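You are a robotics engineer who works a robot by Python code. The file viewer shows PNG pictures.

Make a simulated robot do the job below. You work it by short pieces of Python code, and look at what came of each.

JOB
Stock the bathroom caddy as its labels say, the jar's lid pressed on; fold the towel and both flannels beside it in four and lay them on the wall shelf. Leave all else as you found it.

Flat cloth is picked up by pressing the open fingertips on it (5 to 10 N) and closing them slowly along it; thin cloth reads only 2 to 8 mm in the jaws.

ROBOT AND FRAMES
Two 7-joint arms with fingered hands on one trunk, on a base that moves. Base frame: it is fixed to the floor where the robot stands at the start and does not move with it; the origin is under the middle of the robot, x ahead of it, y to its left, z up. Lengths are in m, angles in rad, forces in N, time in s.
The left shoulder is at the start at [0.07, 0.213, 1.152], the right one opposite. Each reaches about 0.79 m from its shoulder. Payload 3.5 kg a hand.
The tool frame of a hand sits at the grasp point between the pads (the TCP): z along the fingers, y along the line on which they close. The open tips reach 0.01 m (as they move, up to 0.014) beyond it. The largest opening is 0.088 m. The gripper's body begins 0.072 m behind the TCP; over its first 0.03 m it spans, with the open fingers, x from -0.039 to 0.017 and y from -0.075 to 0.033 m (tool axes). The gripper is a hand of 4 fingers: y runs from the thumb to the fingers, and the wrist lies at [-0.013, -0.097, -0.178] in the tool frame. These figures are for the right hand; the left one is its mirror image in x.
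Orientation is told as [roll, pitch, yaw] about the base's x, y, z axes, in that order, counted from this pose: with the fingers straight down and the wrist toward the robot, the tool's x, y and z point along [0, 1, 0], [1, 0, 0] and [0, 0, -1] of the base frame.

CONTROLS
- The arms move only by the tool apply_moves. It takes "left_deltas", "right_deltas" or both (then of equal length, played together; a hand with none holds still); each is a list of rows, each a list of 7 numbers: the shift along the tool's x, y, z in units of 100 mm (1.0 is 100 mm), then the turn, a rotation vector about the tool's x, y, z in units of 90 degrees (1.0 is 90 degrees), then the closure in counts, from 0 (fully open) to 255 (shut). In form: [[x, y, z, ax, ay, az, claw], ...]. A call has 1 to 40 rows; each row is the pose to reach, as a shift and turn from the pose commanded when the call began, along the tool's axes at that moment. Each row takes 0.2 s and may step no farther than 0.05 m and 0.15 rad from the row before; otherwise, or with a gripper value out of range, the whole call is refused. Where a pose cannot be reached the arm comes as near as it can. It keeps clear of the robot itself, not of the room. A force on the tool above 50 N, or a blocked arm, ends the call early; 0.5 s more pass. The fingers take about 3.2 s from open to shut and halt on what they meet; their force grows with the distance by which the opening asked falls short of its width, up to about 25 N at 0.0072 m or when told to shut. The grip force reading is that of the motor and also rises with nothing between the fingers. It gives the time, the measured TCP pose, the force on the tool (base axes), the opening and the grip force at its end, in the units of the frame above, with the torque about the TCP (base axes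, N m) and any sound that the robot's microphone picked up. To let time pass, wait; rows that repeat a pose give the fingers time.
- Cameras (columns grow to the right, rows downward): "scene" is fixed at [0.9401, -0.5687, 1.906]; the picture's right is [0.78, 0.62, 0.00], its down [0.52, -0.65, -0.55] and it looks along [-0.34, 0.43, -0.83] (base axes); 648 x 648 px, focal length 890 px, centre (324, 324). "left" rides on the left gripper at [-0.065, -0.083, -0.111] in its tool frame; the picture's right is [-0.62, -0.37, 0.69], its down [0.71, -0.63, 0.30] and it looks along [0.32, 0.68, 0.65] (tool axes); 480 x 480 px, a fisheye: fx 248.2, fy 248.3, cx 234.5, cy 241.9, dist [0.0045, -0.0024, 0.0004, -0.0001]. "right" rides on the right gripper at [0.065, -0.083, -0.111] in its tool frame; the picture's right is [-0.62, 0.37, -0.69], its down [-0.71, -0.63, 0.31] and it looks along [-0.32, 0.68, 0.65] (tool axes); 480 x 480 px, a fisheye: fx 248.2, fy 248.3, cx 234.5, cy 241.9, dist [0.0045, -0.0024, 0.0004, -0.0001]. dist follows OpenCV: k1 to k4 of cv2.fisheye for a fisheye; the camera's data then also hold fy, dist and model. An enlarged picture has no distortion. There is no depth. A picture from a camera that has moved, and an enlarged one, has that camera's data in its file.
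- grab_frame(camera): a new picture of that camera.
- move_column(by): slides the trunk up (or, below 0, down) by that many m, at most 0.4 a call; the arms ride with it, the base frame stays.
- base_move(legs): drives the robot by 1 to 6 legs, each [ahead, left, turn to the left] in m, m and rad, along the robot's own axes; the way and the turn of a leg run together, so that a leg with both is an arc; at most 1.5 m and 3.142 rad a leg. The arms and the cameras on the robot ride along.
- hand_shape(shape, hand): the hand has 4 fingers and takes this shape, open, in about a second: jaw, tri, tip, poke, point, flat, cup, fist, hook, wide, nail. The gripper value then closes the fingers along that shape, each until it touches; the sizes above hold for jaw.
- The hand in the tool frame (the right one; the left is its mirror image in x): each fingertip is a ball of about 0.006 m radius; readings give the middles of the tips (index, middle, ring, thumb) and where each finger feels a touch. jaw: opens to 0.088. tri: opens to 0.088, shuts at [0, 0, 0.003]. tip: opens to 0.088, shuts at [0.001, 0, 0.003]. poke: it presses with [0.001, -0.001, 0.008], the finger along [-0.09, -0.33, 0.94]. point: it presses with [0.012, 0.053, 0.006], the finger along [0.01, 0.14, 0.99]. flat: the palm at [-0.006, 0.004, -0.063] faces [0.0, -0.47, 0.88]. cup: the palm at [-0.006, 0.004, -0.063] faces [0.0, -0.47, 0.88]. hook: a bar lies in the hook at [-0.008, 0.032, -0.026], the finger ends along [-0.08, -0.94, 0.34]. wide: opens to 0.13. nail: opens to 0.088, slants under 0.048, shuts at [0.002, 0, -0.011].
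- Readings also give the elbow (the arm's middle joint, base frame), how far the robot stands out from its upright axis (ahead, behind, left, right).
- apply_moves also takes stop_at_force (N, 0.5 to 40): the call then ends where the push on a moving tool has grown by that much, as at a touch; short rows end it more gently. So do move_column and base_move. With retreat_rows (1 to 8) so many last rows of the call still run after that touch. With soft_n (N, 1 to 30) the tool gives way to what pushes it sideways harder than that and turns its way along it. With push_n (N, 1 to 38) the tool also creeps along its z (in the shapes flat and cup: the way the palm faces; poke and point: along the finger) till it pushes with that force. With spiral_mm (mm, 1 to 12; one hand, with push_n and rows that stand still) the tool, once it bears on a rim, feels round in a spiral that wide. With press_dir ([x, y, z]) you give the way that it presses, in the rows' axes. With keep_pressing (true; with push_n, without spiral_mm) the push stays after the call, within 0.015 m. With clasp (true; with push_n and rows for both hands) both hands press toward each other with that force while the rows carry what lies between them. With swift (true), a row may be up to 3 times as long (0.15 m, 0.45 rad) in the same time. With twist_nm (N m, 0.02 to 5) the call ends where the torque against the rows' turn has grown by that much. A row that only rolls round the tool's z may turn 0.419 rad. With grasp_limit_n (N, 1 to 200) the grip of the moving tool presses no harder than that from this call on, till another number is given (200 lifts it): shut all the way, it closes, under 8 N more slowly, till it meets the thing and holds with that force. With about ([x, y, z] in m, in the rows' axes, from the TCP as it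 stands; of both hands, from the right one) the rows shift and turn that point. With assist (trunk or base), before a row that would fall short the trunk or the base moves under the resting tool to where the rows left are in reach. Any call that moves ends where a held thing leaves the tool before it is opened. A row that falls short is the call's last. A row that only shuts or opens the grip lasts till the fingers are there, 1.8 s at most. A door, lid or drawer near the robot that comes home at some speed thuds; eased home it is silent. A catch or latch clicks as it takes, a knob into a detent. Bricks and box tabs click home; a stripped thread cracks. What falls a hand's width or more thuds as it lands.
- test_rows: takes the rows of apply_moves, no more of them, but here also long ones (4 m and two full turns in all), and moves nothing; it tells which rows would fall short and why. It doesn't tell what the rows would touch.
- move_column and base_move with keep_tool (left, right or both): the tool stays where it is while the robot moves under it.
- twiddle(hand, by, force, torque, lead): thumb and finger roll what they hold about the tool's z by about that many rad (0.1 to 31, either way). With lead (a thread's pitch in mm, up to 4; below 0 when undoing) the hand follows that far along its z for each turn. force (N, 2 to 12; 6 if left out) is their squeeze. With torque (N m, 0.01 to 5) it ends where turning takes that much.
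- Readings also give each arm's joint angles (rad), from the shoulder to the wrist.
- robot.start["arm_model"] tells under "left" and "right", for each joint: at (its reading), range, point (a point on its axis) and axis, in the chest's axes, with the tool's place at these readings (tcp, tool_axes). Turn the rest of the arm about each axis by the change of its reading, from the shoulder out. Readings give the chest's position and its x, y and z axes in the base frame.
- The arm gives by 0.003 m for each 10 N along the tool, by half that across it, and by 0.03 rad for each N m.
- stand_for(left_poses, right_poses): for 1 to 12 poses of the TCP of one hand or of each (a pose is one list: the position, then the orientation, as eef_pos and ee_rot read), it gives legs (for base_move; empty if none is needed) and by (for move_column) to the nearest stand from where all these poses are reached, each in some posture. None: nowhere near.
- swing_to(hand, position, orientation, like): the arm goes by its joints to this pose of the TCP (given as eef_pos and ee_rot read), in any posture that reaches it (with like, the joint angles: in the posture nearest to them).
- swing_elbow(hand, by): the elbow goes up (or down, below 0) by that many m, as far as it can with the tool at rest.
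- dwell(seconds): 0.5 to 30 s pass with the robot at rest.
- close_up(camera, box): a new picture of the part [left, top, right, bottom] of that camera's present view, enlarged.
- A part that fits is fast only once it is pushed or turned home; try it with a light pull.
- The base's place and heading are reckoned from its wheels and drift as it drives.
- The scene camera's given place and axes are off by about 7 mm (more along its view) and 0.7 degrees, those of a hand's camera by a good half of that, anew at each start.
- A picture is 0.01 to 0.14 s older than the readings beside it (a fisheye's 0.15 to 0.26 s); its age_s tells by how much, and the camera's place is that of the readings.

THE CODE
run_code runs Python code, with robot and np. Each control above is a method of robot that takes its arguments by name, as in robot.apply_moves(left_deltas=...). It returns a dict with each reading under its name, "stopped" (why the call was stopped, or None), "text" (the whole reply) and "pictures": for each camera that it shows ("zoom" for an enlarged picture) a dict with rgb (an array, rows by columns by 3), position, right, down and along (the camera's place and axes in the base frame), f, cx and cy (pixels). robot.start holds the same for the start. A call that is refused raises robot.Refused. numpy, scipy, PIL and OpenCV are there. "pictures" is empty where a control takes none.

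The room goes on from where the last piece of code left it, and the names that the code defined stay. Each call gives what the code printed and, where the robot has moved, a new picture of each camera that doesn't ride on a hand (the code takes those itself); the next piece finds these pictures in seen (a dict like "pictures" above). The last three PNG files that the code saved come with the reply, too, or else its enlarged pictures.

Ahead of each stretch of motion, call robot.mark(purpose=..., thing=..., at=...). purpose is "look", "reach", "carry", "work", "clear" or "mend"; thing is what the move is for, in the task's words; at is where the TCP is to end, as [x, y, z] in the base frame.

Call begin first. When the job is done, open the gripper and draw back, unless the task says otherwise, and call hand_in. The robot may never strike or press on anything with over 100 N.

Request:
begin()

```text
The code runs in /workdir/runs/start0.
t: 0.0
left_eef_pos: [0.5571, 0.1663, 1.1287]
left_ee_rot: [-0.004, -0.007, 0.004]
left_ft_force: [0.0, 0.0, 0.0]
left_moment: [0.0, 0.0, 0.0]
left_grip_width: 0.0877
left_grasp_force: 0.1
left_shape: jaw
left_fingertips: [[-0.0049, 0.0492, 0.0019], [0.0086, 0.0499, 0.0026], [0.0226, 0.0502, 0.0], [-0.0008, -0.0499, 0.001]]
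left_joint angles: [2.74, 0.271, 0.483, 1.749, 0.585, -0.349, -0.19]
left_elbow: [0.2061, 0.2791, 1.4079]
right_eef_pos: [0.4922, -0.2732, 1.0377]
right_ee_rot: [0.002, -0.002, -0.002]
right_ft_force: [0.0, 0.0, 0.0]
right_moment: [0.0, 0.0, 0.0]
right_grip_width: 0.0877
right_grasp_force: 0.2
right_shape: jaw
right_fingertips: [[0.0045, 0.0489, 0.0021], [-0.0091, 0.0495, 0.0024], [-0.0224, 0.0497, -0.0003], [0.0003, -0.0504, 0.0021]]
right_joint angles: [2.663, 0.878, 0.618, 2.098, 0.915, 0.038, -0.497]
right_elbow: [0.1841, -0.429, 1.3199]
trunk travel left (down, up): [-0.716, 0.124]
robot x, y, heading: [-0.0003, -0.0021, -0.003]
stands out: [0.62, 0.26, 0.34, 0.51]
chest position: [0.0031, -0.0008, 1.1522]
chest axes: [[1.0, 0.0, -0.0028], [0.0, 1.0, 0.0007], [0.0028, -0.0007, 1.0]]
at 0 s; pictures: scene
```

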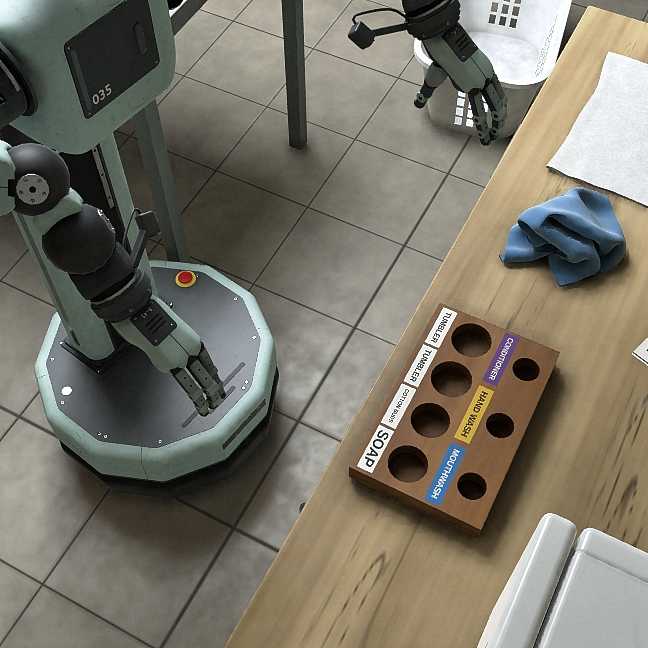

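```python
from PIL import Image
import json
print(robot.start.keys())
print(robot.start['arm_model'])
def save(p,name,scale=1):
    im=Image.fromarray(p['rgb'])
    if scale!=1: im=im.resize((int(im.width*scale),int(im.height*scale)),Image.LANCZOS)
    im.save(name)
L=robot.grab_frame(camera='left'); R=robot.grab_frame(camera='right')
print(L['text'])
pl=L['pictures']['left']; pr=R['pictures']['right']
print({k:v for k,v in pl.items() if k!='rgb'})
print({k:v for k,v in robot.start['pictures']['scene'].items() if k!='rgb'})
save(pl,'l.png',2); save(pr,'r.png',2)
```

```text
dict_keys(['stopped', 'text', 't', 'left_eef_pos', 'left_ee_rot', 'left_ft_force', 'left_moment', 'left_grip_width', 'left_grasp_force', 'left_shape', 'left_fingertips', 'left_joint angles', 'left_elbow', 'right_eef_pos', 'right_ee_rot', 'right_ft_force', 'right_moment', 'right_grip_width', 'right_grasp_force', 'right_shape', 'right_fingertips', 'right_joint angles', 'right_elbow', 'trunk travel left (down, up)', 'robot x, y, heading', 'stands out', 'chest position', 'chest axes', 'pictures', 'arm_model'])
{'left': {'at': [2.74069, 0.26965, 0.48311, 1.74899, 0.58469, -0.34837, -0.19024], 'range': [[-1.15192, 2.96706], [-0.40143, 2.56563], [-2.56563, 2.56563], [0.03491, 2.51327], [-1.46608, 1.46608], [-2.00713, 2.00713], [-3.00197, 3.00197]], 'point': [[0.0668, 0.1462, 0.0002], [0.0668, 0.2137, 0.0002], [0.0998, 0.2373, 0.0788], [0.202, 0.2795, 0.2557], [0.3909, 0.1767, 0.195], [0.4516, 0.1813, 0.1561], [0.4853, 0.1812, 0.1125]], 'axis': [[0.0, -1.0, 0.0007], [-0.9218, 0.0003, 0.3876], [-0.3736, -0.2671, -0.8883], [0.3367, 0.8533, -0.3982], [0.5209, 0.1835, 0.8337], [0.1522, -0.9809, 0.1208], [-0.6117, 0.0025, 0.7911]], 'slides': [False, False, False, False, False, False, False], 'tcp': [0.5508, 0.168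, -0.0205], 'tool_axes': [[-0.0027, 1.0, -0.0053], [0.9999, 0.0027, 0.0125], [0.0125, -0.0052, -0.9999]]}, 'right': {'at': [2.66337, 0.8779, 0.61837, 2.09719, 0.91473, 0.03822, -0.49777], 'range': [[-1.15192, 2.96706], [-0.40143, 2.56563], [-2.56563, 2.56563], [0.03491, 2.51327], [-1.46608, 1.46608], [-2.00713, 2.00713], [-3.00197, 3.00197]], 'point': [[0.0668, -0.1446, 0.0004], [0.0668, -0.2121, 0.0005], [0.0927, -0.2802, 0.0508], [0.1799, -0.4283, 0.1689], [0.3461, -0.2856, 0.1246], [0.3881, -0.2843, 0.0658], [0.4215, -0.2843, 0.0221]], 'axis': [[0.0, -1.0, 0.0007], [0.8891, -0.0003, -0.4578], [0.2924, -0.769, 0.5685], [-0.2284, 0.5211, 0.8224], [-0.7194, 0.4788, -0.5032], [-0.3804, -0.8778, -0.2913], [0.6082, -0.0001, -0.7938]], 'slides': [False, False, False, False, False, False, False], 'tcp': [0.4864, -0.2716, -0.1112], 'tool_axes': [[0.0016, 1.0, 0.0011], [1.0, -0.0016, 0.008], [0.008, 0.0011, -1.0]]}}
taken
{'position': array([0.4736, 0.1018, 1.239 ]), 'right': array([-0.3609, -0.6239, -0.6931]), 'down': array([-0.6293,  0.7114, -0.3128]), 'along': array([ 0.6882,  0.3233, -0.6494]), 'f': 248.2, 'cx': 234.5, 'cy': 241.9, 'fy': 248.3, 'dist': array([ 0.0045, -0.0024,  0.0004, -0.0001]), 'model': 'fisheye', 'age_s': 0.21}
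{'position': array([ 0.9401, -0.5687,  1.906 ]), 'right': array([0.7846, 0.6201, 0.    ]), 'down': array([ 0.5168, -0.6539, -0.5525]), 'along': array([-0.3426,  0.4335, -0.8335]), 'f': 890.2, 'cx': 324.0, 'cy': 324.0, 'age_s': 0.036}
at 0 s; pictures: l.png, r.png
```

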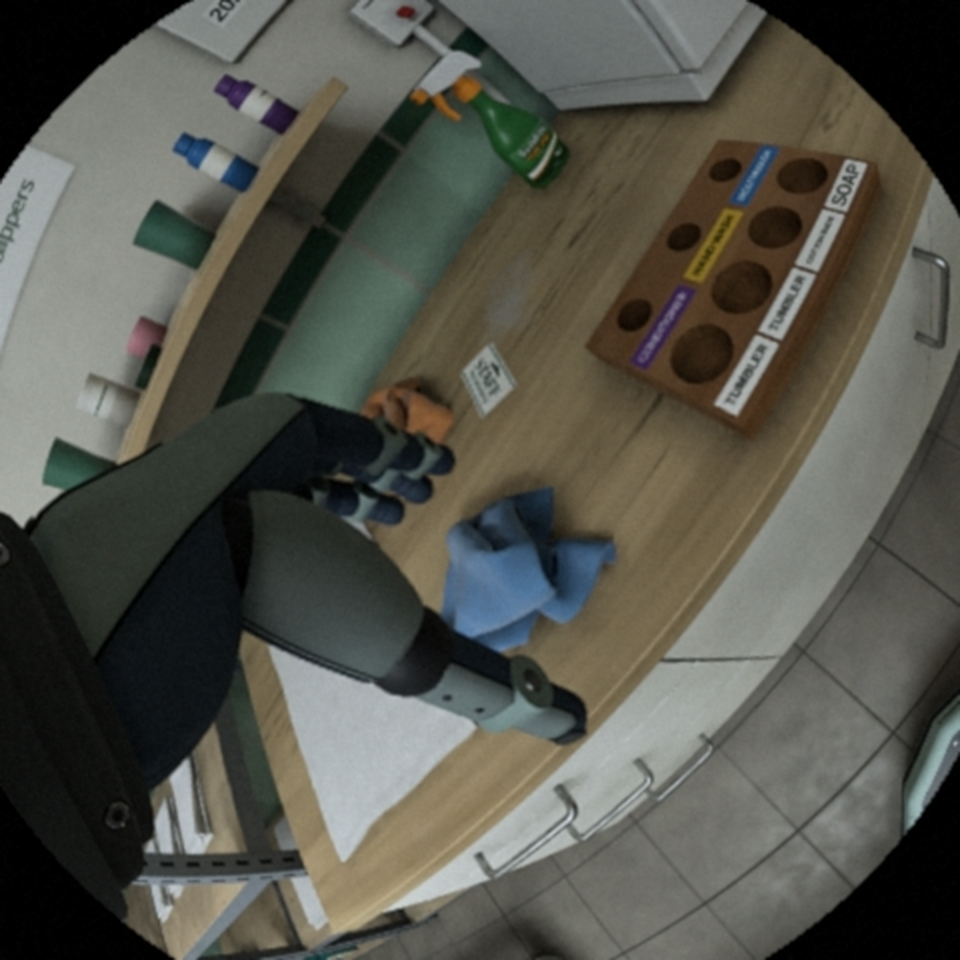

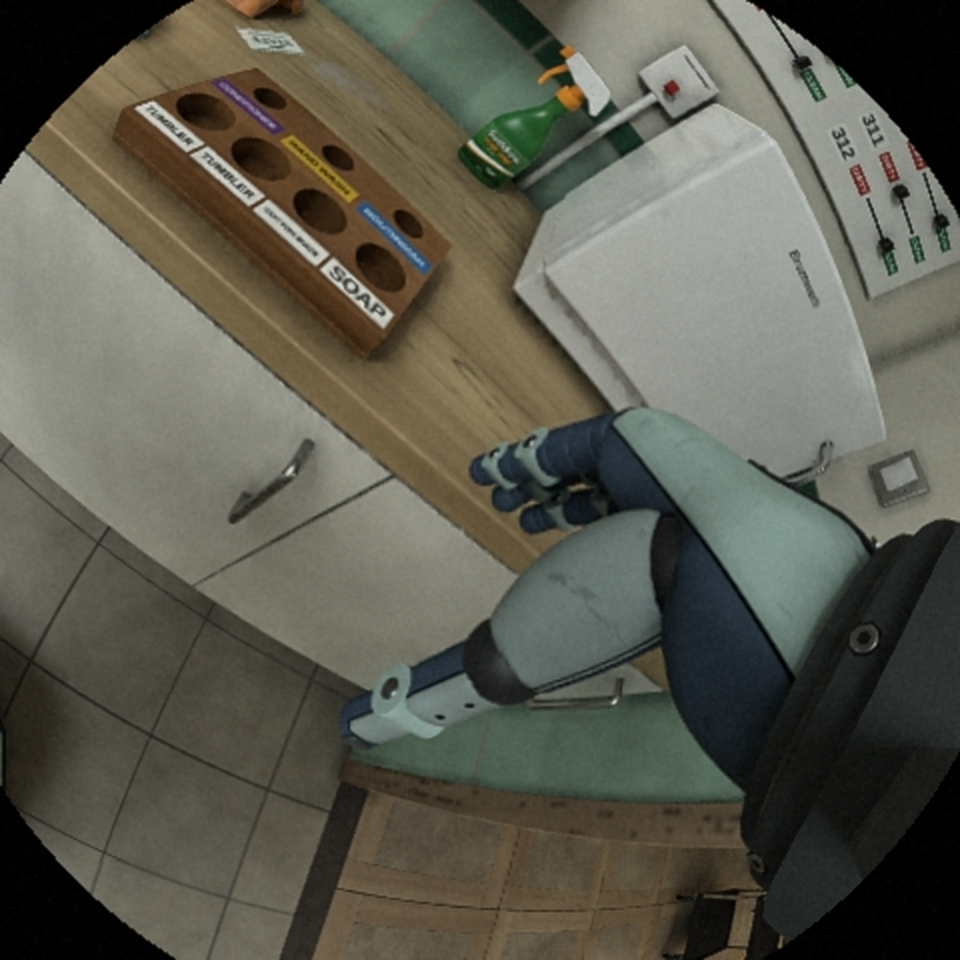

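```python
a=robot.close_up(camera='left',box=[0,20,180,260]); za=a['pictures']['zoom']; print(a['text'], za['rgb'].shape,{k:v for k,v in za.items() if k!='rgb'})
save(za,'a.png')
b=robot.close_up(camera='scene',box=[340,280,580,560]); zb=b['pictures']['zoom']; save(zb,'b.png'); print({k:v for k,v in zb.items() if k!='rgb'})
c=robot.close_up(camera='scene',box=[440,0,648,310]); zc=c['pictures']['zoom']; save(zc,'c.png')
```

```text
0.86 times; it has an f, cx and cy of its own (480, 480, 3) {'position': array([0.4736, 0.1018, 1.239 ]), 'right': array([-0.3609, -0.6239, -0.6931]), 'down': array([-0.6293,  0.7114, -0.3128]), 'along': array([ 0.6882,  0.3233, -0.6494]), 'f': 213.2, 'cx': 457.0, 'cy': 457.0, 'age_s': 0.21}
{'position': array([ 0.9401, -0.5687,  1.906 ]), 'right': array([0.7846, 0.6201, 0.    ]), 'down': array([ 0.5168, -0.6539, -0.5525]), 'along': array([-0.3426,  0.4335, -0.8335]), 'f': 2060.1, 'cx': 9.3, 'cy': 101.8, 'age_s': 0.036}
at 0 s; pictures: a.png, b.png, c.png
```

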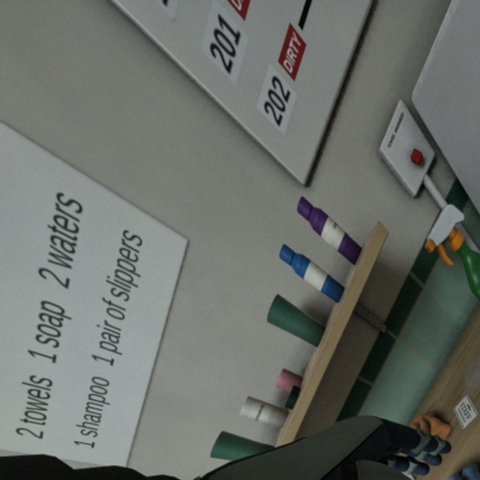

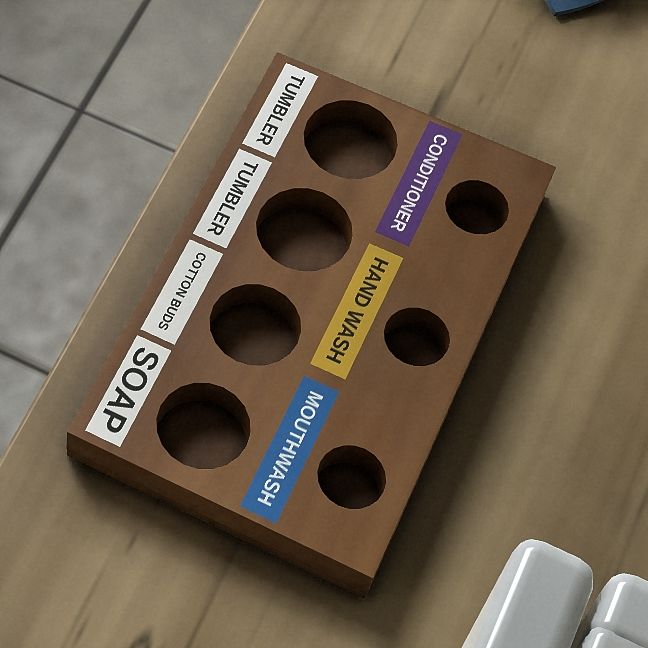

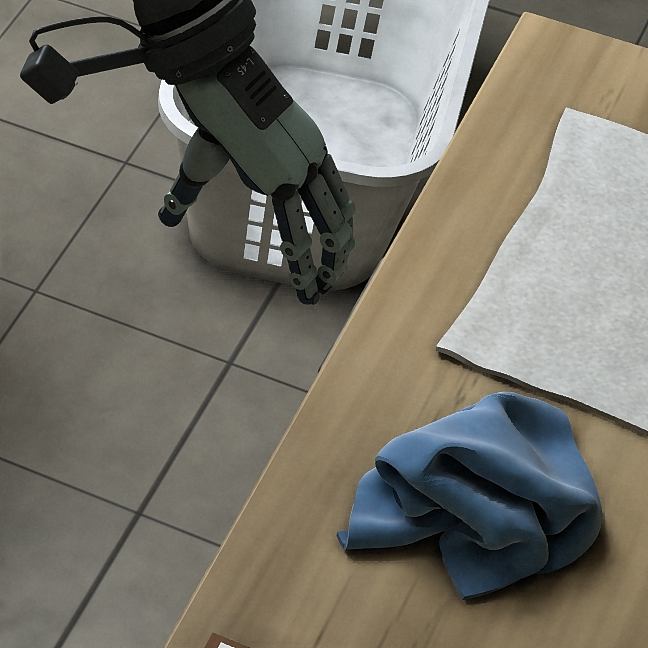

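```python
import cv2
from scipy.spatial.transform import Rotation as Rot
np.set_printoptions(precision=4,suppress=True)
def camR(p): return np.array([p['right'],p['down'],p['along']],float)
def ray(p,u,v):
    x=(u-p['cx'])/p['f']; y=(v-p['cy'])/p.get('fy',p['f'])
    if p.get('model')=='fisheye':
        td=np.hypot(x,y); k=p['dist']; th=td
        for _ in range(10): th=td/(1+k[0]*th**2+k[1]*th**4+k[2]*th**6+k[3]*th**8)
        d=np.array([x/td*np.sin(th),y/td*np.sin(th),np.cos(th)]) if td>1e-9 else np.array([0,0,1.])
    else: d=np.array([x,y,1.])
    d=camR(p).T@d
    return d/np.linalg.norm(d)
def projd(p,D):
    c=np.asarray(D,float)@camR(p).T
    if p.get('model')=='fisheye':
        r=np.hypot(c[...,0],c[...,1])+1e-12; th=np.arctan2(r,c[...,2]); k=p['dist']
        td=th*(1+k[0]*th**2+k[1]*th**4+k[2]*th**6+k[3]*th**8)
        return np.stack([p['cx']+p['f']*td*c[...,0]/r,p['cy']+p['fy']*td*c[...,1]/r],-1)
    z=np.where(c[...,2]>1e-6,c[...,2],1e-6)
    return np.stack([p['cx']+p['f']*c[...,0]/z,p['cy']+p.get('fy',p['f'])*c[...,1]/z],-1)
def proj(p,P): return projd(p,np.asarray(P,float)-p['position'])
def onz(p,u,v,z):
    d=ray(p,u,v); o=np.array(p['position']); return o+d*(z-o[2])/d[2]
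def onx(p,u,v,x):
    d=ray(p,u,v); o=np.array(p['position']); return o+d*(x-o[0])/d[0]
def tri(*obs):
    A=np.zeros((3,3)); b=np.zeros(3); rs=[]
    for p,u,v in obs:
        d=ray(p,u,v); o=np.array(p['position']); M=np.eye(3)-np.outer(d,d); A+=M; b+=M@o; rs.append((M,o))
    P=np.linalg.solve(A,b); return P,[round(float(np.linalg.norm(M@(P-o))),4) for M,o in rs]
def virt(p,target,f=600,size=(900,700),up=(0,0,1)):
    al=np.array(target,float)-p['position']; al/=np.linalg.norm(al)
    r=np.cross(al,up); r/=np.linalg.norm(r); dn=np.cross(al,r)
    w,h=size; U,V=np.meshgrid(np.arange(w),np.arange(h))
    D=((U-w/2)/f)[...,None]*r+((V-h/2)/f)[...,None]*dn+al
    uv=projd(p,D).astype(np.float32)
    rgb=cv2.remap(p['rgb'],uv[...,0],uv[...,1],cv2.INTER_CUBIC)
    return dict(rgb=rgb,position=np.array(p['position']),right=r,down=dn,along=al,f=f,cx=w/2,cy=h/2)
def ortho(p,z,xr,yr,res=0.001,grid=0.05):
    # top view: up = +x, left = +y
    xs=np.arange(xr[1],xr[0],-res); ys=np.arange(yr[1],yr[0],-res)
    Y,X=np.meshgrid(ys,xs); P=np.stack([X,Y,np.full_like(X,z)],-1)
    uv=proj(p,P).astype(np.float32)
    im=cv2.remap(p['rgb'],uv[...,0],uv[...,1],cv2.INTER_CUBIC).copy()
    if grid:
        ov=im.copy()
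        for x in np.arange(np.ceil(xr[0]/grid)*grid,xr[1],grid):
            r=int(round((xr[1]-x)/res)); cv2.line(ov,(0,r),(im.shape[1],r),(255,255,0),1)
        for y in np.arange(np.ceil(yr[0]/grid)*grid,yr[1],grid):
            c=int(round((yr[1]-y)/res)); cv2.line(ov,(c,0),(c,im.shape[0]),(255,255,0),1)
        im=cv2.addWeighted(ov,0.3,im,0.7,0)
        for x in np.arange(np.ceil(xr[0]/grid)*grid,xr[1],grid):
            r=int(round((xr[1]-x)/res)); cv2.putText(im,'%.2f'%x,(2,r-2),0,0.4,(255,0,0),1)
        for y in np.arange(np.ceil(yr[0]/grid)*grid,yr[1],grid):
            c=int(round((yr[1]-y)/res)); cv2.putText(im,'%.2f'%y,(c+2,12),0,0.4,(255,0,0),1)
    return im
def sv(im,name): Image.fromarray(im).save(name)
ps=robot.start['pictures']['scene']
print('caddy corners')
print(tri((zb,277,53),(pl,745/2,428/2),(pr,121/2,110/2)))
print(tri((zb,555,167),(pl,587/2,346/2),(pr,258/2,68/2)))
print(tri((zb,373,577),(pl,716/2,141/2),(pr,451/2,244/2)))
print(tri((zb,67,432),(pl,878/2,162/2),(pr,384/2,339/2)))
print('towel corner',tri((zc,437,348),(pl,476/2,727/2)), tri((zc,566,108),(pl,345/2,861/2)))
print('table corner',tri((zc,524,13),(pl,333/2,928/2)))
v1=virt(pl,[1.1,0.25,1.1],f=550,size=(1100,800)); sv(v1['rgb'],'a.png')
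v2=virt(pr,[1.1,-0.2,1.0],f=550,size=(1100,800)); sv(v2['rgb'],'b.png')
```

```text
caddy corners
(array([0.6357, 0.0595, 0.9237]), [0.0055, 0.0049, 0.0051])
(array([0.8036, 0.0891, 0.9272]), [0.005, 0.0043, 0.005])
(array([ 0.8532, -0.1737,  0.9278]), [0.004, 0.0068, 0.0081])
(array([ 0.6842, -0.2064,  0.9275]), [0.006, 0.007, 0.0081])
towel corner (array([0.6165, 0.3881, 0.9023]), [0.0032, 0.0032]) (array([0.5632, 0.6911, 0.8917]), [0.0067, 0.0067])
table corner (array([0.4784, 0.7762, 0.8931]), [0.0072, 0.0072])
at 0 s; pictures: a.png, b.png
```

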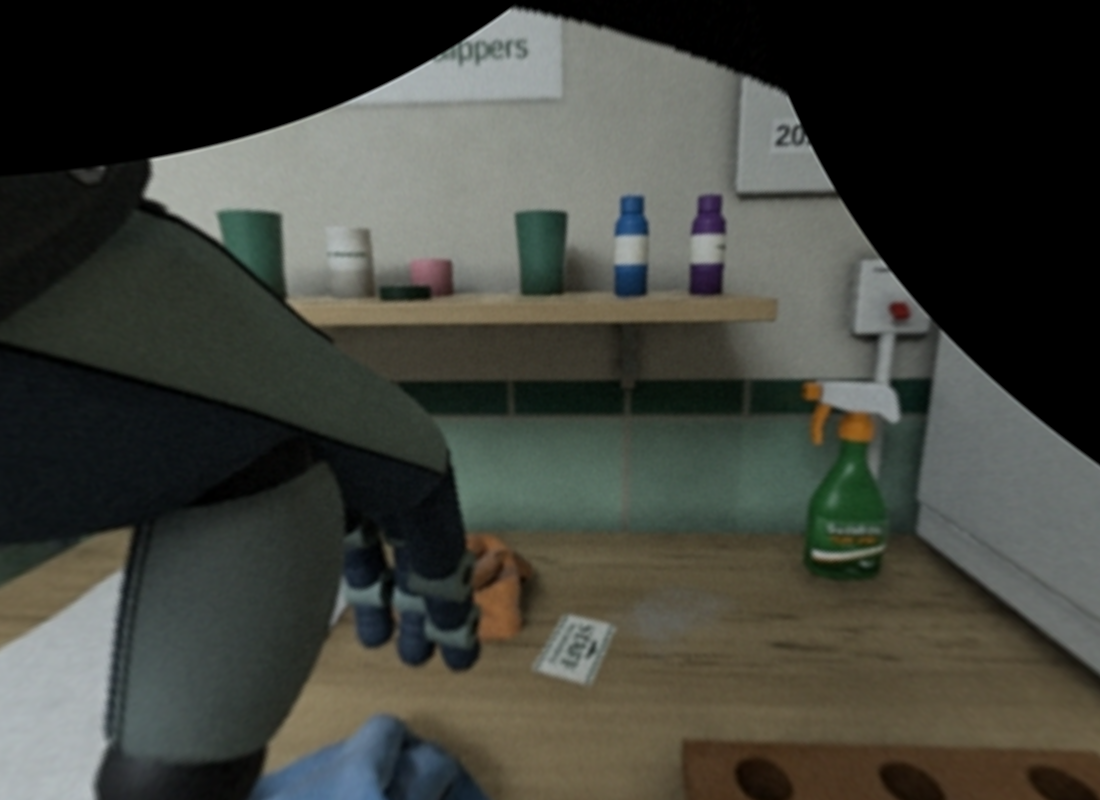

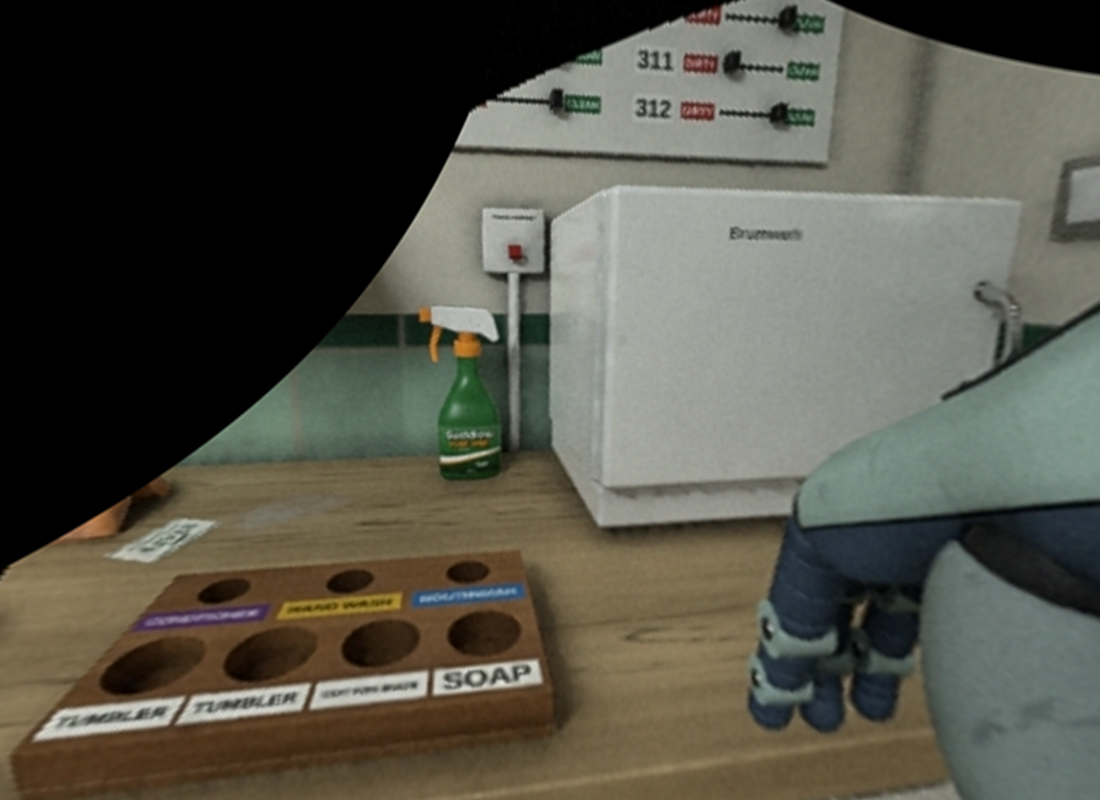

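```python
sv(ortho(ps,0.897,(0.4,1.3),(-0.5,0.9),0.0012),'a.png')
sv(ortho(pl,0.897,(0.4,1.3),(-0.5,0.9),0.0012),'b.png')
for u,v in [(226,647),(588,6),(440,265)]: print(onz(ps,u,v,0.897))
for u,v in [(520,532),(900,536),(120,530)]: print('wall base',onz(v1,u,v,0.897))
```

```text
[ 0.7045 -0.4438  0.897 ]
[0.4729 0.7811 0.897 ]
[0.5924 0.1374 0.897 ]
wall base [1.1561 0.3063 0.897 ]
wall base [ 1.2644 -0.205   0.897 ]
wall base [1.0326 0.8555 0.897 ]
at 0 s; pictures: a.png, b.png
```

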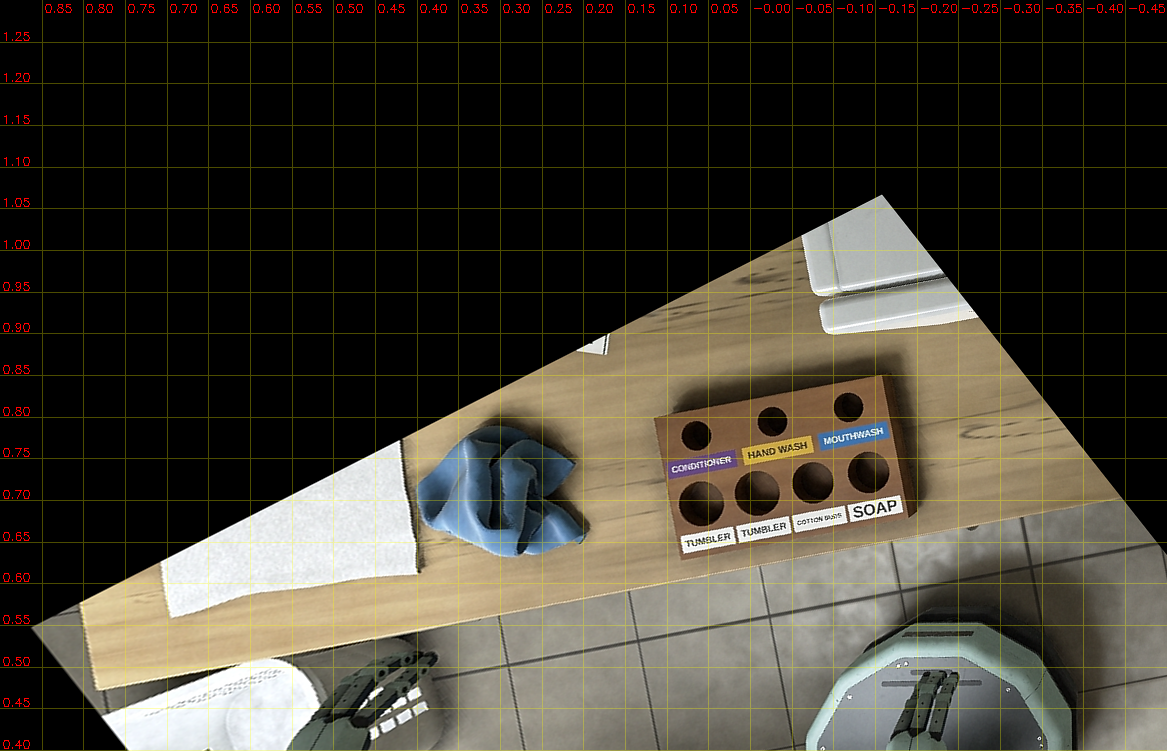

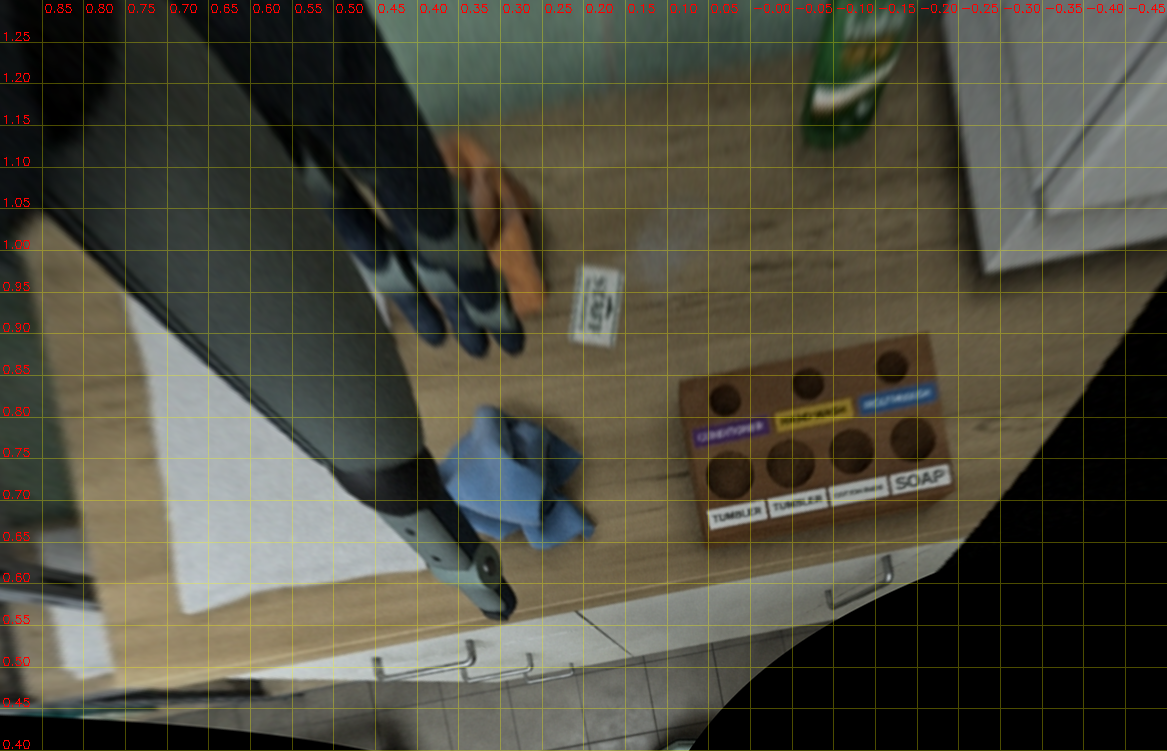

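```python
A0=0.187
TW=Rot.from_euler('z',A0).as_matrix()   # table->base
def B(u,v,z): return TW@np.array([u,v,z],float)
def T(P): return np.asarray(P,float)@TW
R0=np.array([[0,1,0],[1,0,0],[0,0,-1.]]).T
def rpy2R(r): return Rot.from_euler('xyz',r).as_matrix()@R0
def R2rpy(R): return Rot.from_matrix(R@R0.T).as_euler('xyz')
AM=robot.start['arm_model']
def fk(h,q):
    m=AM[h]; Rm=np.eye(3); t=np.zeros(3); pts=[]; axs=[]
    for i in range(7):
        p=Rm@np.array(m['point'][i])+t; a=Rm@np.array(m['axis'][i]); a/=np.linalg.norm(a)
        pts.append(p); axs.append(a)
        Ri=Rot.from_rotvec(a*(q[i]-m['at'][i])).as_matrix()
        Rm=Ri@Rm; t=Ri@(t-p)+p
    return Rm@np.array(m['tcp'])+t, Rm@np.array(m['tool_axes']).T, np.array(pts), np.array(axs)
def ik(h,P,Rt,q0,it=150):
    rg=np.array(AM[h]['range']); lo=rg[:,0]+0.04; hi=rg[:,1]-0.04; q=np.clip(np.array(q0,float),lo,hi)
    for k in range(it):
        p,Rc,pts,axs=fk(h,q)
        e=np.r_[P-p,0.3*Rot.from_matrix(Rt@Rc.T).as_rotvec()]
        if np.linalg.norm(e)<3e-4: break
        J=np.vstack([np.cross(axs,p-pts).T,0.3*axs.T])
        dq=J.T@np.linalg.solve(J@J.T+4e-4*np.eye(6),e)
        blk=((q<=lo)&(dq<0))|((q>=hi)&(dq>0))
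        if blk.any():
            J[:,blk]=0; dq=J.T@np.linalg.solve(J@J.T+4e-4*np.eye(6),e)
        q=np.clip(q+dq*min(1,0.3/max(1e-9,np.abs(dq).max())),lo,hi)
    return q,np.linalg.norm(e)
def onU(p,u,v,U):
    d=T(ray(p,u,v)); o=T(p['position']); return o+d*(U-o[0])/d[0]
print('wall',T(onz(v1,520,532,0.897)),T(onz(v1,900,536,0.897)))
print('bracket at wall',onU(v1,628,388,1.2), 'shelf shadow')
for U in (1.0,1.03,1.06): print(U,'shelf corner',onU(v1,777,299,U),onU(v1,777,319,U),onU(v1,300,305,U))
for n,u,v in [('purple',706,295),('purpletop',709,195),('blue',631,296),('tumb',541,295),('tumbtop',541,211),('soap',432,295),('lid',405,299),('jar',350,298),('tumb2',255,297)]:
    print(n,onU(v1,u,v,1.1))
for u,v in [(351,139),(304,229),(255,324),(203,425),(477,207),(416,336),(351,477)]: print(T(onz(zb,u,v,0.927)))
print('spray',T(onz(v1,843,570,0.897)),'fridge',T(onz(v2,600,527,0.897)))
```

```text
wall [1.1929 0.086  0.897 ] [ 1.2042 -0.4365  0.897 ]
bracket at wall [ 1.2    -0.0585  1.1015] shelf shadow
1.0 shelf corner [ 1.     -0.1707  1.2232] [ 1.     -0.1723  1.2053] [1.     0.2719 1.217 ]
1.03 shelf corner [ 1.03   -0.1814  1.2223] [ 1.03   -0.183   1.2033] [1.03   0.287  1.2158]
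1.06 shelf corner [ 1.06   -0.192   1.2214] [ 1.06   -0.1937  1.2013] [1.06   0.3021 1.2145]
purple [ 1.1    -0.1299  1.2244]
purpletop [ 1.1    -0.1269  1.3273]
blue [ 1.1    -0.0488  1.2232]
tumb [1.1    0.0498 1.2242]
tumbtop [1.1    0.0495 1.3123]
soap [1.1    0.1712 1.224 ]
lid [1.1    0.2019 1.2196]
jar [1.1    0.2642 1.2206]
tumb2 [1.1    0.3733 1.2216]
[ 0.6995 -0.0915  0.927 ]
[ 0.699  -0.1577  0.927 ]
[ 0.6988 -0.2236  0.927 ]
[ 0.6987 -0.2895  0.927 ]
[ 0.7781 -0.1006  0.927 ]
[ 0.7774 -0.1905  0.927 ]
[ 0.7774 -0.2808  0.927 ]
spray [ 1.1076 -0.3151  0.897 ] fridge [ 0.8816 -0.4255  0.897 ]
at 0 s; pictures: none, as the robot has not moved
```

```python
def ori(h,phi,th,roll=0):
    # table-frame orientation: z azimuth phi (deg, toward body midline positive), th below horizontal
    s=1 if h=='right' else -1
    p=np.radians(phi)*s; t=np.radians(th)
    z=np.array([np.cos(t)*np.cos(p),np.cos(t)*np.sin(p),-np.sin(t)])
    y=s*np.array([np.sin(p),-np.cos(p),0]); x=np.cross(y,z)
    Rm=np.array([x,y,z]).T
    if roll: Rm=Rm@Rot.from_euler('x',roll,degrees=True).as_matrix()
    return Rm
rng=np.random.default_rng(0)
def best_ik(h,P,Rt,n=6,q0=None):
    rg=np.array(AM[h]['range']); out=[]
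    for i in range(n):
        q=(AM[h]['at'] if q0 is None else q0) if i==0 else rng.uniform(rg[:,0],rg[:,1])
        q,e=ik(h,P,Rt,q,80)
        if e<1e-3: return q,e
        out.append((e,q))
    e,q=min(out,key=lambda a:a[0]); return q,e
for th in (20,35,50,65,80,90):
    row=[]
    for phi in (0,20,40,65,90):
        Rt=ori('right',phi,th)
        # max forward reach at dz=0 (tcp at shoulder level), lateral at -0.15
        best=None
        for x in np.arange(0.86,0.6,-0.01):
            P=np.array([x,-0.15,-0.0]); w=P+Rt@np.array([-0.013,-0.097,-0.178])
            if np.linalg.norm(w-np.array([0.0668,-0.2121,0]))>0.585: continue
            q,e=best_ik('right',P,Rt,3)
            if e<1e-3: best=x;break
        row.append(None if best is None else round(best,2))
    print(th,row)
```

```text
20 [np.float64(0.79), np.float64(0.83), np.float64(0.84), np.float64(0.8), np.float64(0.73)]
35 [np.float64(0.77), np.float64(0.81), np.float64(0.82), np.float64(0.79), np.float64(0.73)]
50 [np.float64(0.73), np.float64(0.77), np.float64(0.79), np.float64(0.77), np.float64(0.73)]
65 [np.float64(0.69), np.float64(0.73), np.float64(0.75), np.float64(0.75), np.float64(0.72)]
80 [None, np.float64(0.68), np.float64(0.71), np.float64(0.72), np.float64(0.72)]
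90 [None, np.float64(0.64), np.float64(0.68), np.float64(0.7), np.float64(0.71)]
at 0 s; pictures: none, as the robot has not moved
```

```python
def orthoT(p,z,ur,vr,res=0.001,grid=0.05):
    q=dict(p); 
    for k in ('position','right','down','along'): q[k]=T(p[k])
    return ortho(q,z,ur,vr,res,grid)
im=np.hstack([orthoT(ps,z,(-0.4,0.5),(-0.4,0.4),0.002,0.1) for z in (0.05,0.2,0.3)])
sv(im,'a.png')
print('floor line', [T(onz(pr,u/2,v/2,0)) for u,v in [(0,440),(195,584),(340,700)]])
print('floor line L', [T(onz(pl,u/2,v/2,0)) for u,v in [(780,660),(870,530),(940,400)]])
print('handle',[ (T(a),b) for a,b in [tri((pl,917/2,252/2),(pr,308/2,442/2)),tri((pl,918/2,336/2),(pr,238/2,484/2)),tri((pl,945/2,262/2),(pr,301/2,476/2))]])
for u,v in [(565,790),(642,765),(707,738)]: print(onU(pl,u/2,v/2,0.63))
```

```text
floor line [array([0.637 , 0.1358, 0.    ]), array([ 0.6513, -0.434 ,  0.    ]), array([ 0.5776, -0.8922,  0.    ])]
floor line L [array([0.6434, 0.1309, 0.    ]), array([ 0.6466, -0.2366,  0.    ]), array([ 0.6398, -0.6162,  0.    ])]
handle [(array([ 0.6096, -0.3501,  0.8041]), [0.0065, 0.0065]), (array([ 0.6043, -0.3338,  0.6743]), [0.0083, 0.0083]), (array([ 0.5815, -0.3606,  0.7948]), [0.004, 0.004])]
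[0.63   0.3503 0.7051]
[0.63   0.3503 0.4807]
[0.63   0.3424 0.1516]
at 0 s; pictures: a.png
```

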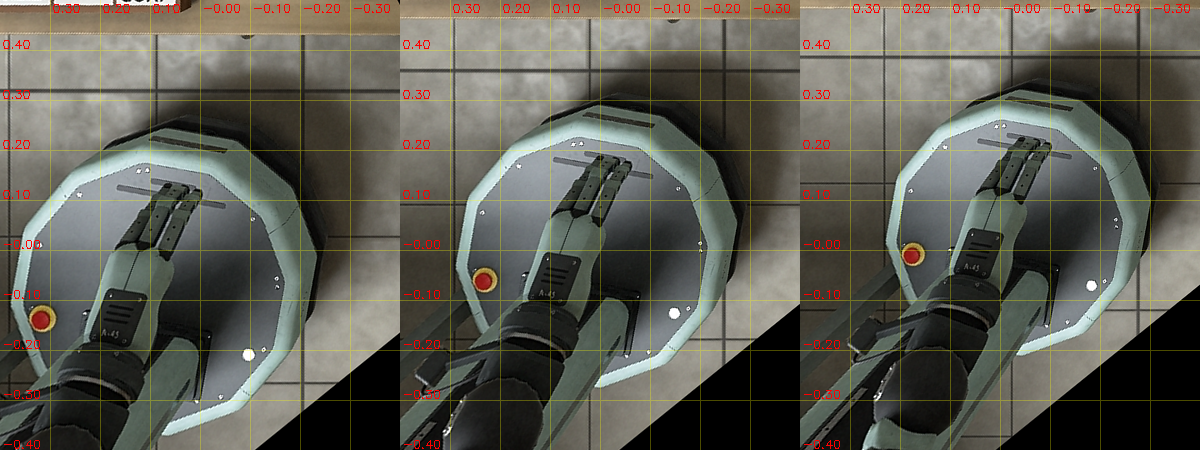

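```python
from scipy.spatial.transform import Slerp
S=dict(robot.start)
def upd(r):
    for k,v in r.items():
        if k not in('pictures','text'): S[k]=v
    return r
CL={'left':0,'right':0}
def pose(h):
    return T(S[h+'_eef_pos']), TW.T@rpy2R(S[h+'_ee_rot'])
def cw(w): return float(np.clip(255*(1-w/0.088),0,255))
def rounded(P,blend):
    # dense polyline with rounded corners; returns points and waypoint-parameter
    pts=[P[0]]; s=[0.]
    for i in range(1,len(P)):
        if i<len(P)-1 and blend>0:
            l0=np.linalg.norm(P[i]-P[i-1]); l1=np.linalg.norm(P[i+1]-P[i])
            a=min(0.5,blend/max(l0,1e-6)); b=min(0.5,blend/max(l1,1e-6))
        else: a=b=0
        for t in np.linspace(s[-1],i-a,30)[1:]:
            pts.append(P[i-1]+(P[i]-P[i-1])*(t-(i-1))); s.append(t)
        if a>0:
            p0=pts[-1]; p2=P[i]+(P[i+1]-P[i])*b
            for t in np.linspace(0,1,20)[1:]:
                pts.append((1-t)**2*p0+2*t*(1-t)*P[i]+t*t*p2); s.append(i-a+(a+b)*t)
    return np.array(pts),np.array(s)
def dense(h,wps,blend=0.03,start=None):
    p0,Rr=pose(h) if start is None else start[:2]
    P=[p0]; Rs=[Rr]; C=[CL[h] if start is None or len(start)<3 else start[2]]
    for w in wps:
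        P.append(P[-1] if w[0] is None else np.array(w[0],float)); Rs.append(Rs[-1] if len(w)<2 or w[1] is None else w[1]); C.append(C[-1] if len(w)<3 or w[2] is None else w[2])
    pts,s=rounded(P,blend); s=np.clip(s,0,len(P)-1)
    rr=Slerp(np.arange(len(P)),Rot.from_matrix(np.array(Rs)))(s); c=np.interp(s,np.arange(len(P)),C)
    return pts,rr,c,s
def plan(paths,step=0.04,astep=0.13,blend=0.03,ease=True,nmin=1,starts=None):
    D={h:dense(h,w,blend,None if not starts else starts.get(h)) for h,w in paths.items()}
    cost={}
    for h,(pts,rr,c,s) in D.items():
        d=np.maximum(np.linalg.norm(np.diff(pts,axis=0),axis=1)/step,(rr[1:]*rr[:-1].inv()).magnitude()/astep)
        d=np.maximum(d,np.abs(np.diff(c))/40)+1e-7
        cost[h]=np.r_[0,np.cumsum(d)]
    tot=max(c[-1] for c in cost.values()); n=max(nmin,int(np.ceil(tot)))
    w=np.ones(n)
    if ease and n>=3: w=np.r_[0.5,np.ones(n-1),0.6,0.3]
    f=np.cumsum(w)/w.sum(); out={}
    for h,(pts,rr,c,s) in D.items():
        t=np.clip(f*cost[h][-1],0,cost[h][-1])
        pp=np.stack([np.interp(t,cost[h],pts[:,k]) for k in range(3)],1)
        out[h]=list(zip(pp,Slerp(cost[h],rr)(t).as_matrix(),np.interp(t,cost[h],c)))
    return out
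def torows(seq,ref):
    p0,Rr=ref
    return [[*map(float,Rr.T@(p-p0)*10),*map(float,Rot.from_matrix(Rr.T@Rm).as_rotvec()/(np.pi/2)),int(round(c))] for p,Rm,c in seq]
def status(hs=('left','right')):
    for h in hs:
        p,Rm=pose(h); print(h,'p',p,'z',Rm[:,2].round(2),'y',Rm[:,1].round(2),'w',S[h+'_grip_width'],'gf',S[h+'_grasp_force'],'F',T(S[h+'_ft_force']).round(1),'q',np.round(S[h+'_joint angles'],2))
def play(seqs,quiet=False,**kw):
    n=len(next(iter(seqs.values()))); ref={h:pose(h) for h in seqs}
    for i in range(0,n,40):
        a={h+'_deltas':torows(s[i:i+40],ref[h]) for h,s in seqs.items()}
        r=upd(robot.apply_moves(**a,**kw))
        for h,s in seqs.items(): CL[h]=s[i:i+40][-1][2]; ref[h]=s[i:i+40][-1][:2]
        if r['stopped']: print('STOPPED',r['stopped']); break
    extra=[l for l in r['text'].split('\n') if not l.startswith(('left_','right_','t:','trunk travel','robot x','stands out','chest '))]
    if extra: print('|'.join(extra))
    if not quiet: status(seqs.keys())
    return r
def test(seqs):
    n=len(next(iter(seqs.values()))); idx=list(range(n)) if n<=40 else list(np.linspace(0,n-1,40).round().astype(int))
    r=robot.test_rows(**{h+'_deltas':torows([s[i] for i in idx],pose(h)) for h,s in seqs.items()}); print(n,'rows:',r['text']); return r
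def go(paths,step=0.04,astep=0.13,blend=0.03,ease=True,nmin=1,quiet=False,**kw):
    return play(plan(paths,step,astep,blend,ease,nmin),quiet,**kw)
def mark(purpose,thing,at): robot.mark(purpose=purpose,thing=thing,at=[float(x) for x in B(*at)])
def grab(c): return robot.grab_frame(camera=c)['pictures'][c]
def toT(p):
    q=dict(p)
    for k in ('position','right','down','along'): q[k]=T(p[k])
    return q
def basepose():
    x,y,hd=S['robot x, y, heading']; p=T([x,y,0]); return np.array([p[0],p[1],hd-A0])
def drive(u,v,hd=0,**kw):
    b=basepose(); d=Rot.from_euler('z',-b[2]).as_matrix()@np.array([u-b[0],v-b[1],0])
    r=upd(robot.base_move(legs=[[float(d[0]),float(d[1]),float(hd-b[2])]],**kw)); print('base',basepose(),r['stopped']); return r
# poses relative to the robot as it stands now (heading -A0 in the table frame)
Rz=TW.T
pp={'left':[(Rz@np.array([0.55,0.25,1.21]),Rz@ori('left',35,30))],'right':[(Rz@np.array([0.55,-0.17,1.21]),Rz@ori('right',35,30))]}
sq=plan(pp); test(sq)
```

```text
13 rows: every row is in reach
left fingertips at the last pose, as now bent (base frame): [[0.58, 0.289, 1.214], [0.576, 0.293, 1.201], [0.568, 0.299, 1.191], [0.521, 0.21, 1.21]]
right fingertips at the last pose, as now bent (base frame): [[0.58, -0.207, 1.214], [0.576, -0.211, 1.202], [0.568, -0.217, 1.191], [0.521, -0.128, 1.21]]
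at 0 s; pictures: scene
```

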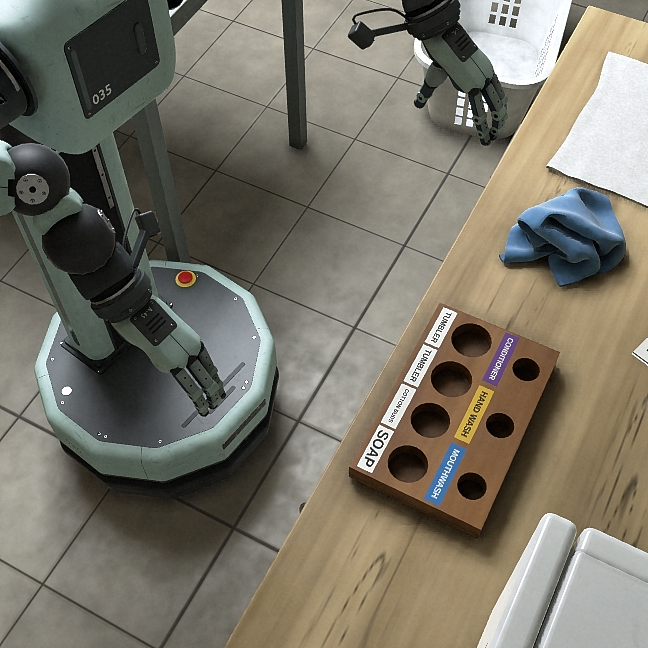

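```python
mark('reach','bottles on the wall shelf',(0.86,-0.14,1.33))
play(sq)
r=upd(robot.move_column(by=0.115)); print(r['stopped'],S['trunk travel left (down, up)'],S['chest position'])
drive(0.31,0.03,0); status(); print(S['stands out'])
l1=toT(grab('left')); r1=toT(grab('right'))
vl=virt(l1,[1.1,0.3,1.2],f=500,size=(1200,800)); sv(vl['rgb'],'a.png')
vr=virt(r1,[1.1,-0.05,1.2],f=500,size=(1200,800)); sv(vr['rgb'],'b.png')
```

```text
left joints allow a turn about the tool's z of: [4.538, -3.316]|right joints allow a turn about the tool's z of: [2.967, -0.524]
left p [0.586  0.1448 1.2108] z [ 0.6  -0.62 -0.5 ] y [0.72 0.69 0.  ] w 0.0877 gf 0.0 F [ 2.8 -0.5  2.7] q [2.77 0.93 0.85 2.14 1.04 0.37 0.83]
right p [ 0.5076 -0.2678  1.2106] z [ 0.79  0.35 -0.5 ] y [ 0.41 -0.91  0.  ] w 0.0877 gf 0.2 F [-1.3 -0.5 -2.5] q [2.74 0.6  0.89 2.15 1.08 0.35 1.18]
None [-0.831, 0.009] [0.0038, 0.0007, 1.2673]
base [ 0.3001  0.0572 -0.003 ] None
left p [0.852  0.3112 1.3239] z [ 0.7 -0.5 -0.5] y [0.58 0.81 0.  ] w 0.0877 gf 0.1 F [ 3.2 -0.1  2.6] q [2.76 0.93 0.86 2.14 1.04 0.37 0.83]
right p [ 0.8499 -0.1089  1.3243] z [ 0.71  0.49 -0.5 ] y [ 0.57 -0.82  0.  ] w 0.0877 gf 0.0 F [-1.2 -0.8 -2.5] q [2.73 0.61 0.9  2.15 1.09 0.36 1.18]
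[0.59, 0.26, 0.51, 0.44]
at 9 s; pictures: scene, a.png, b.png
```

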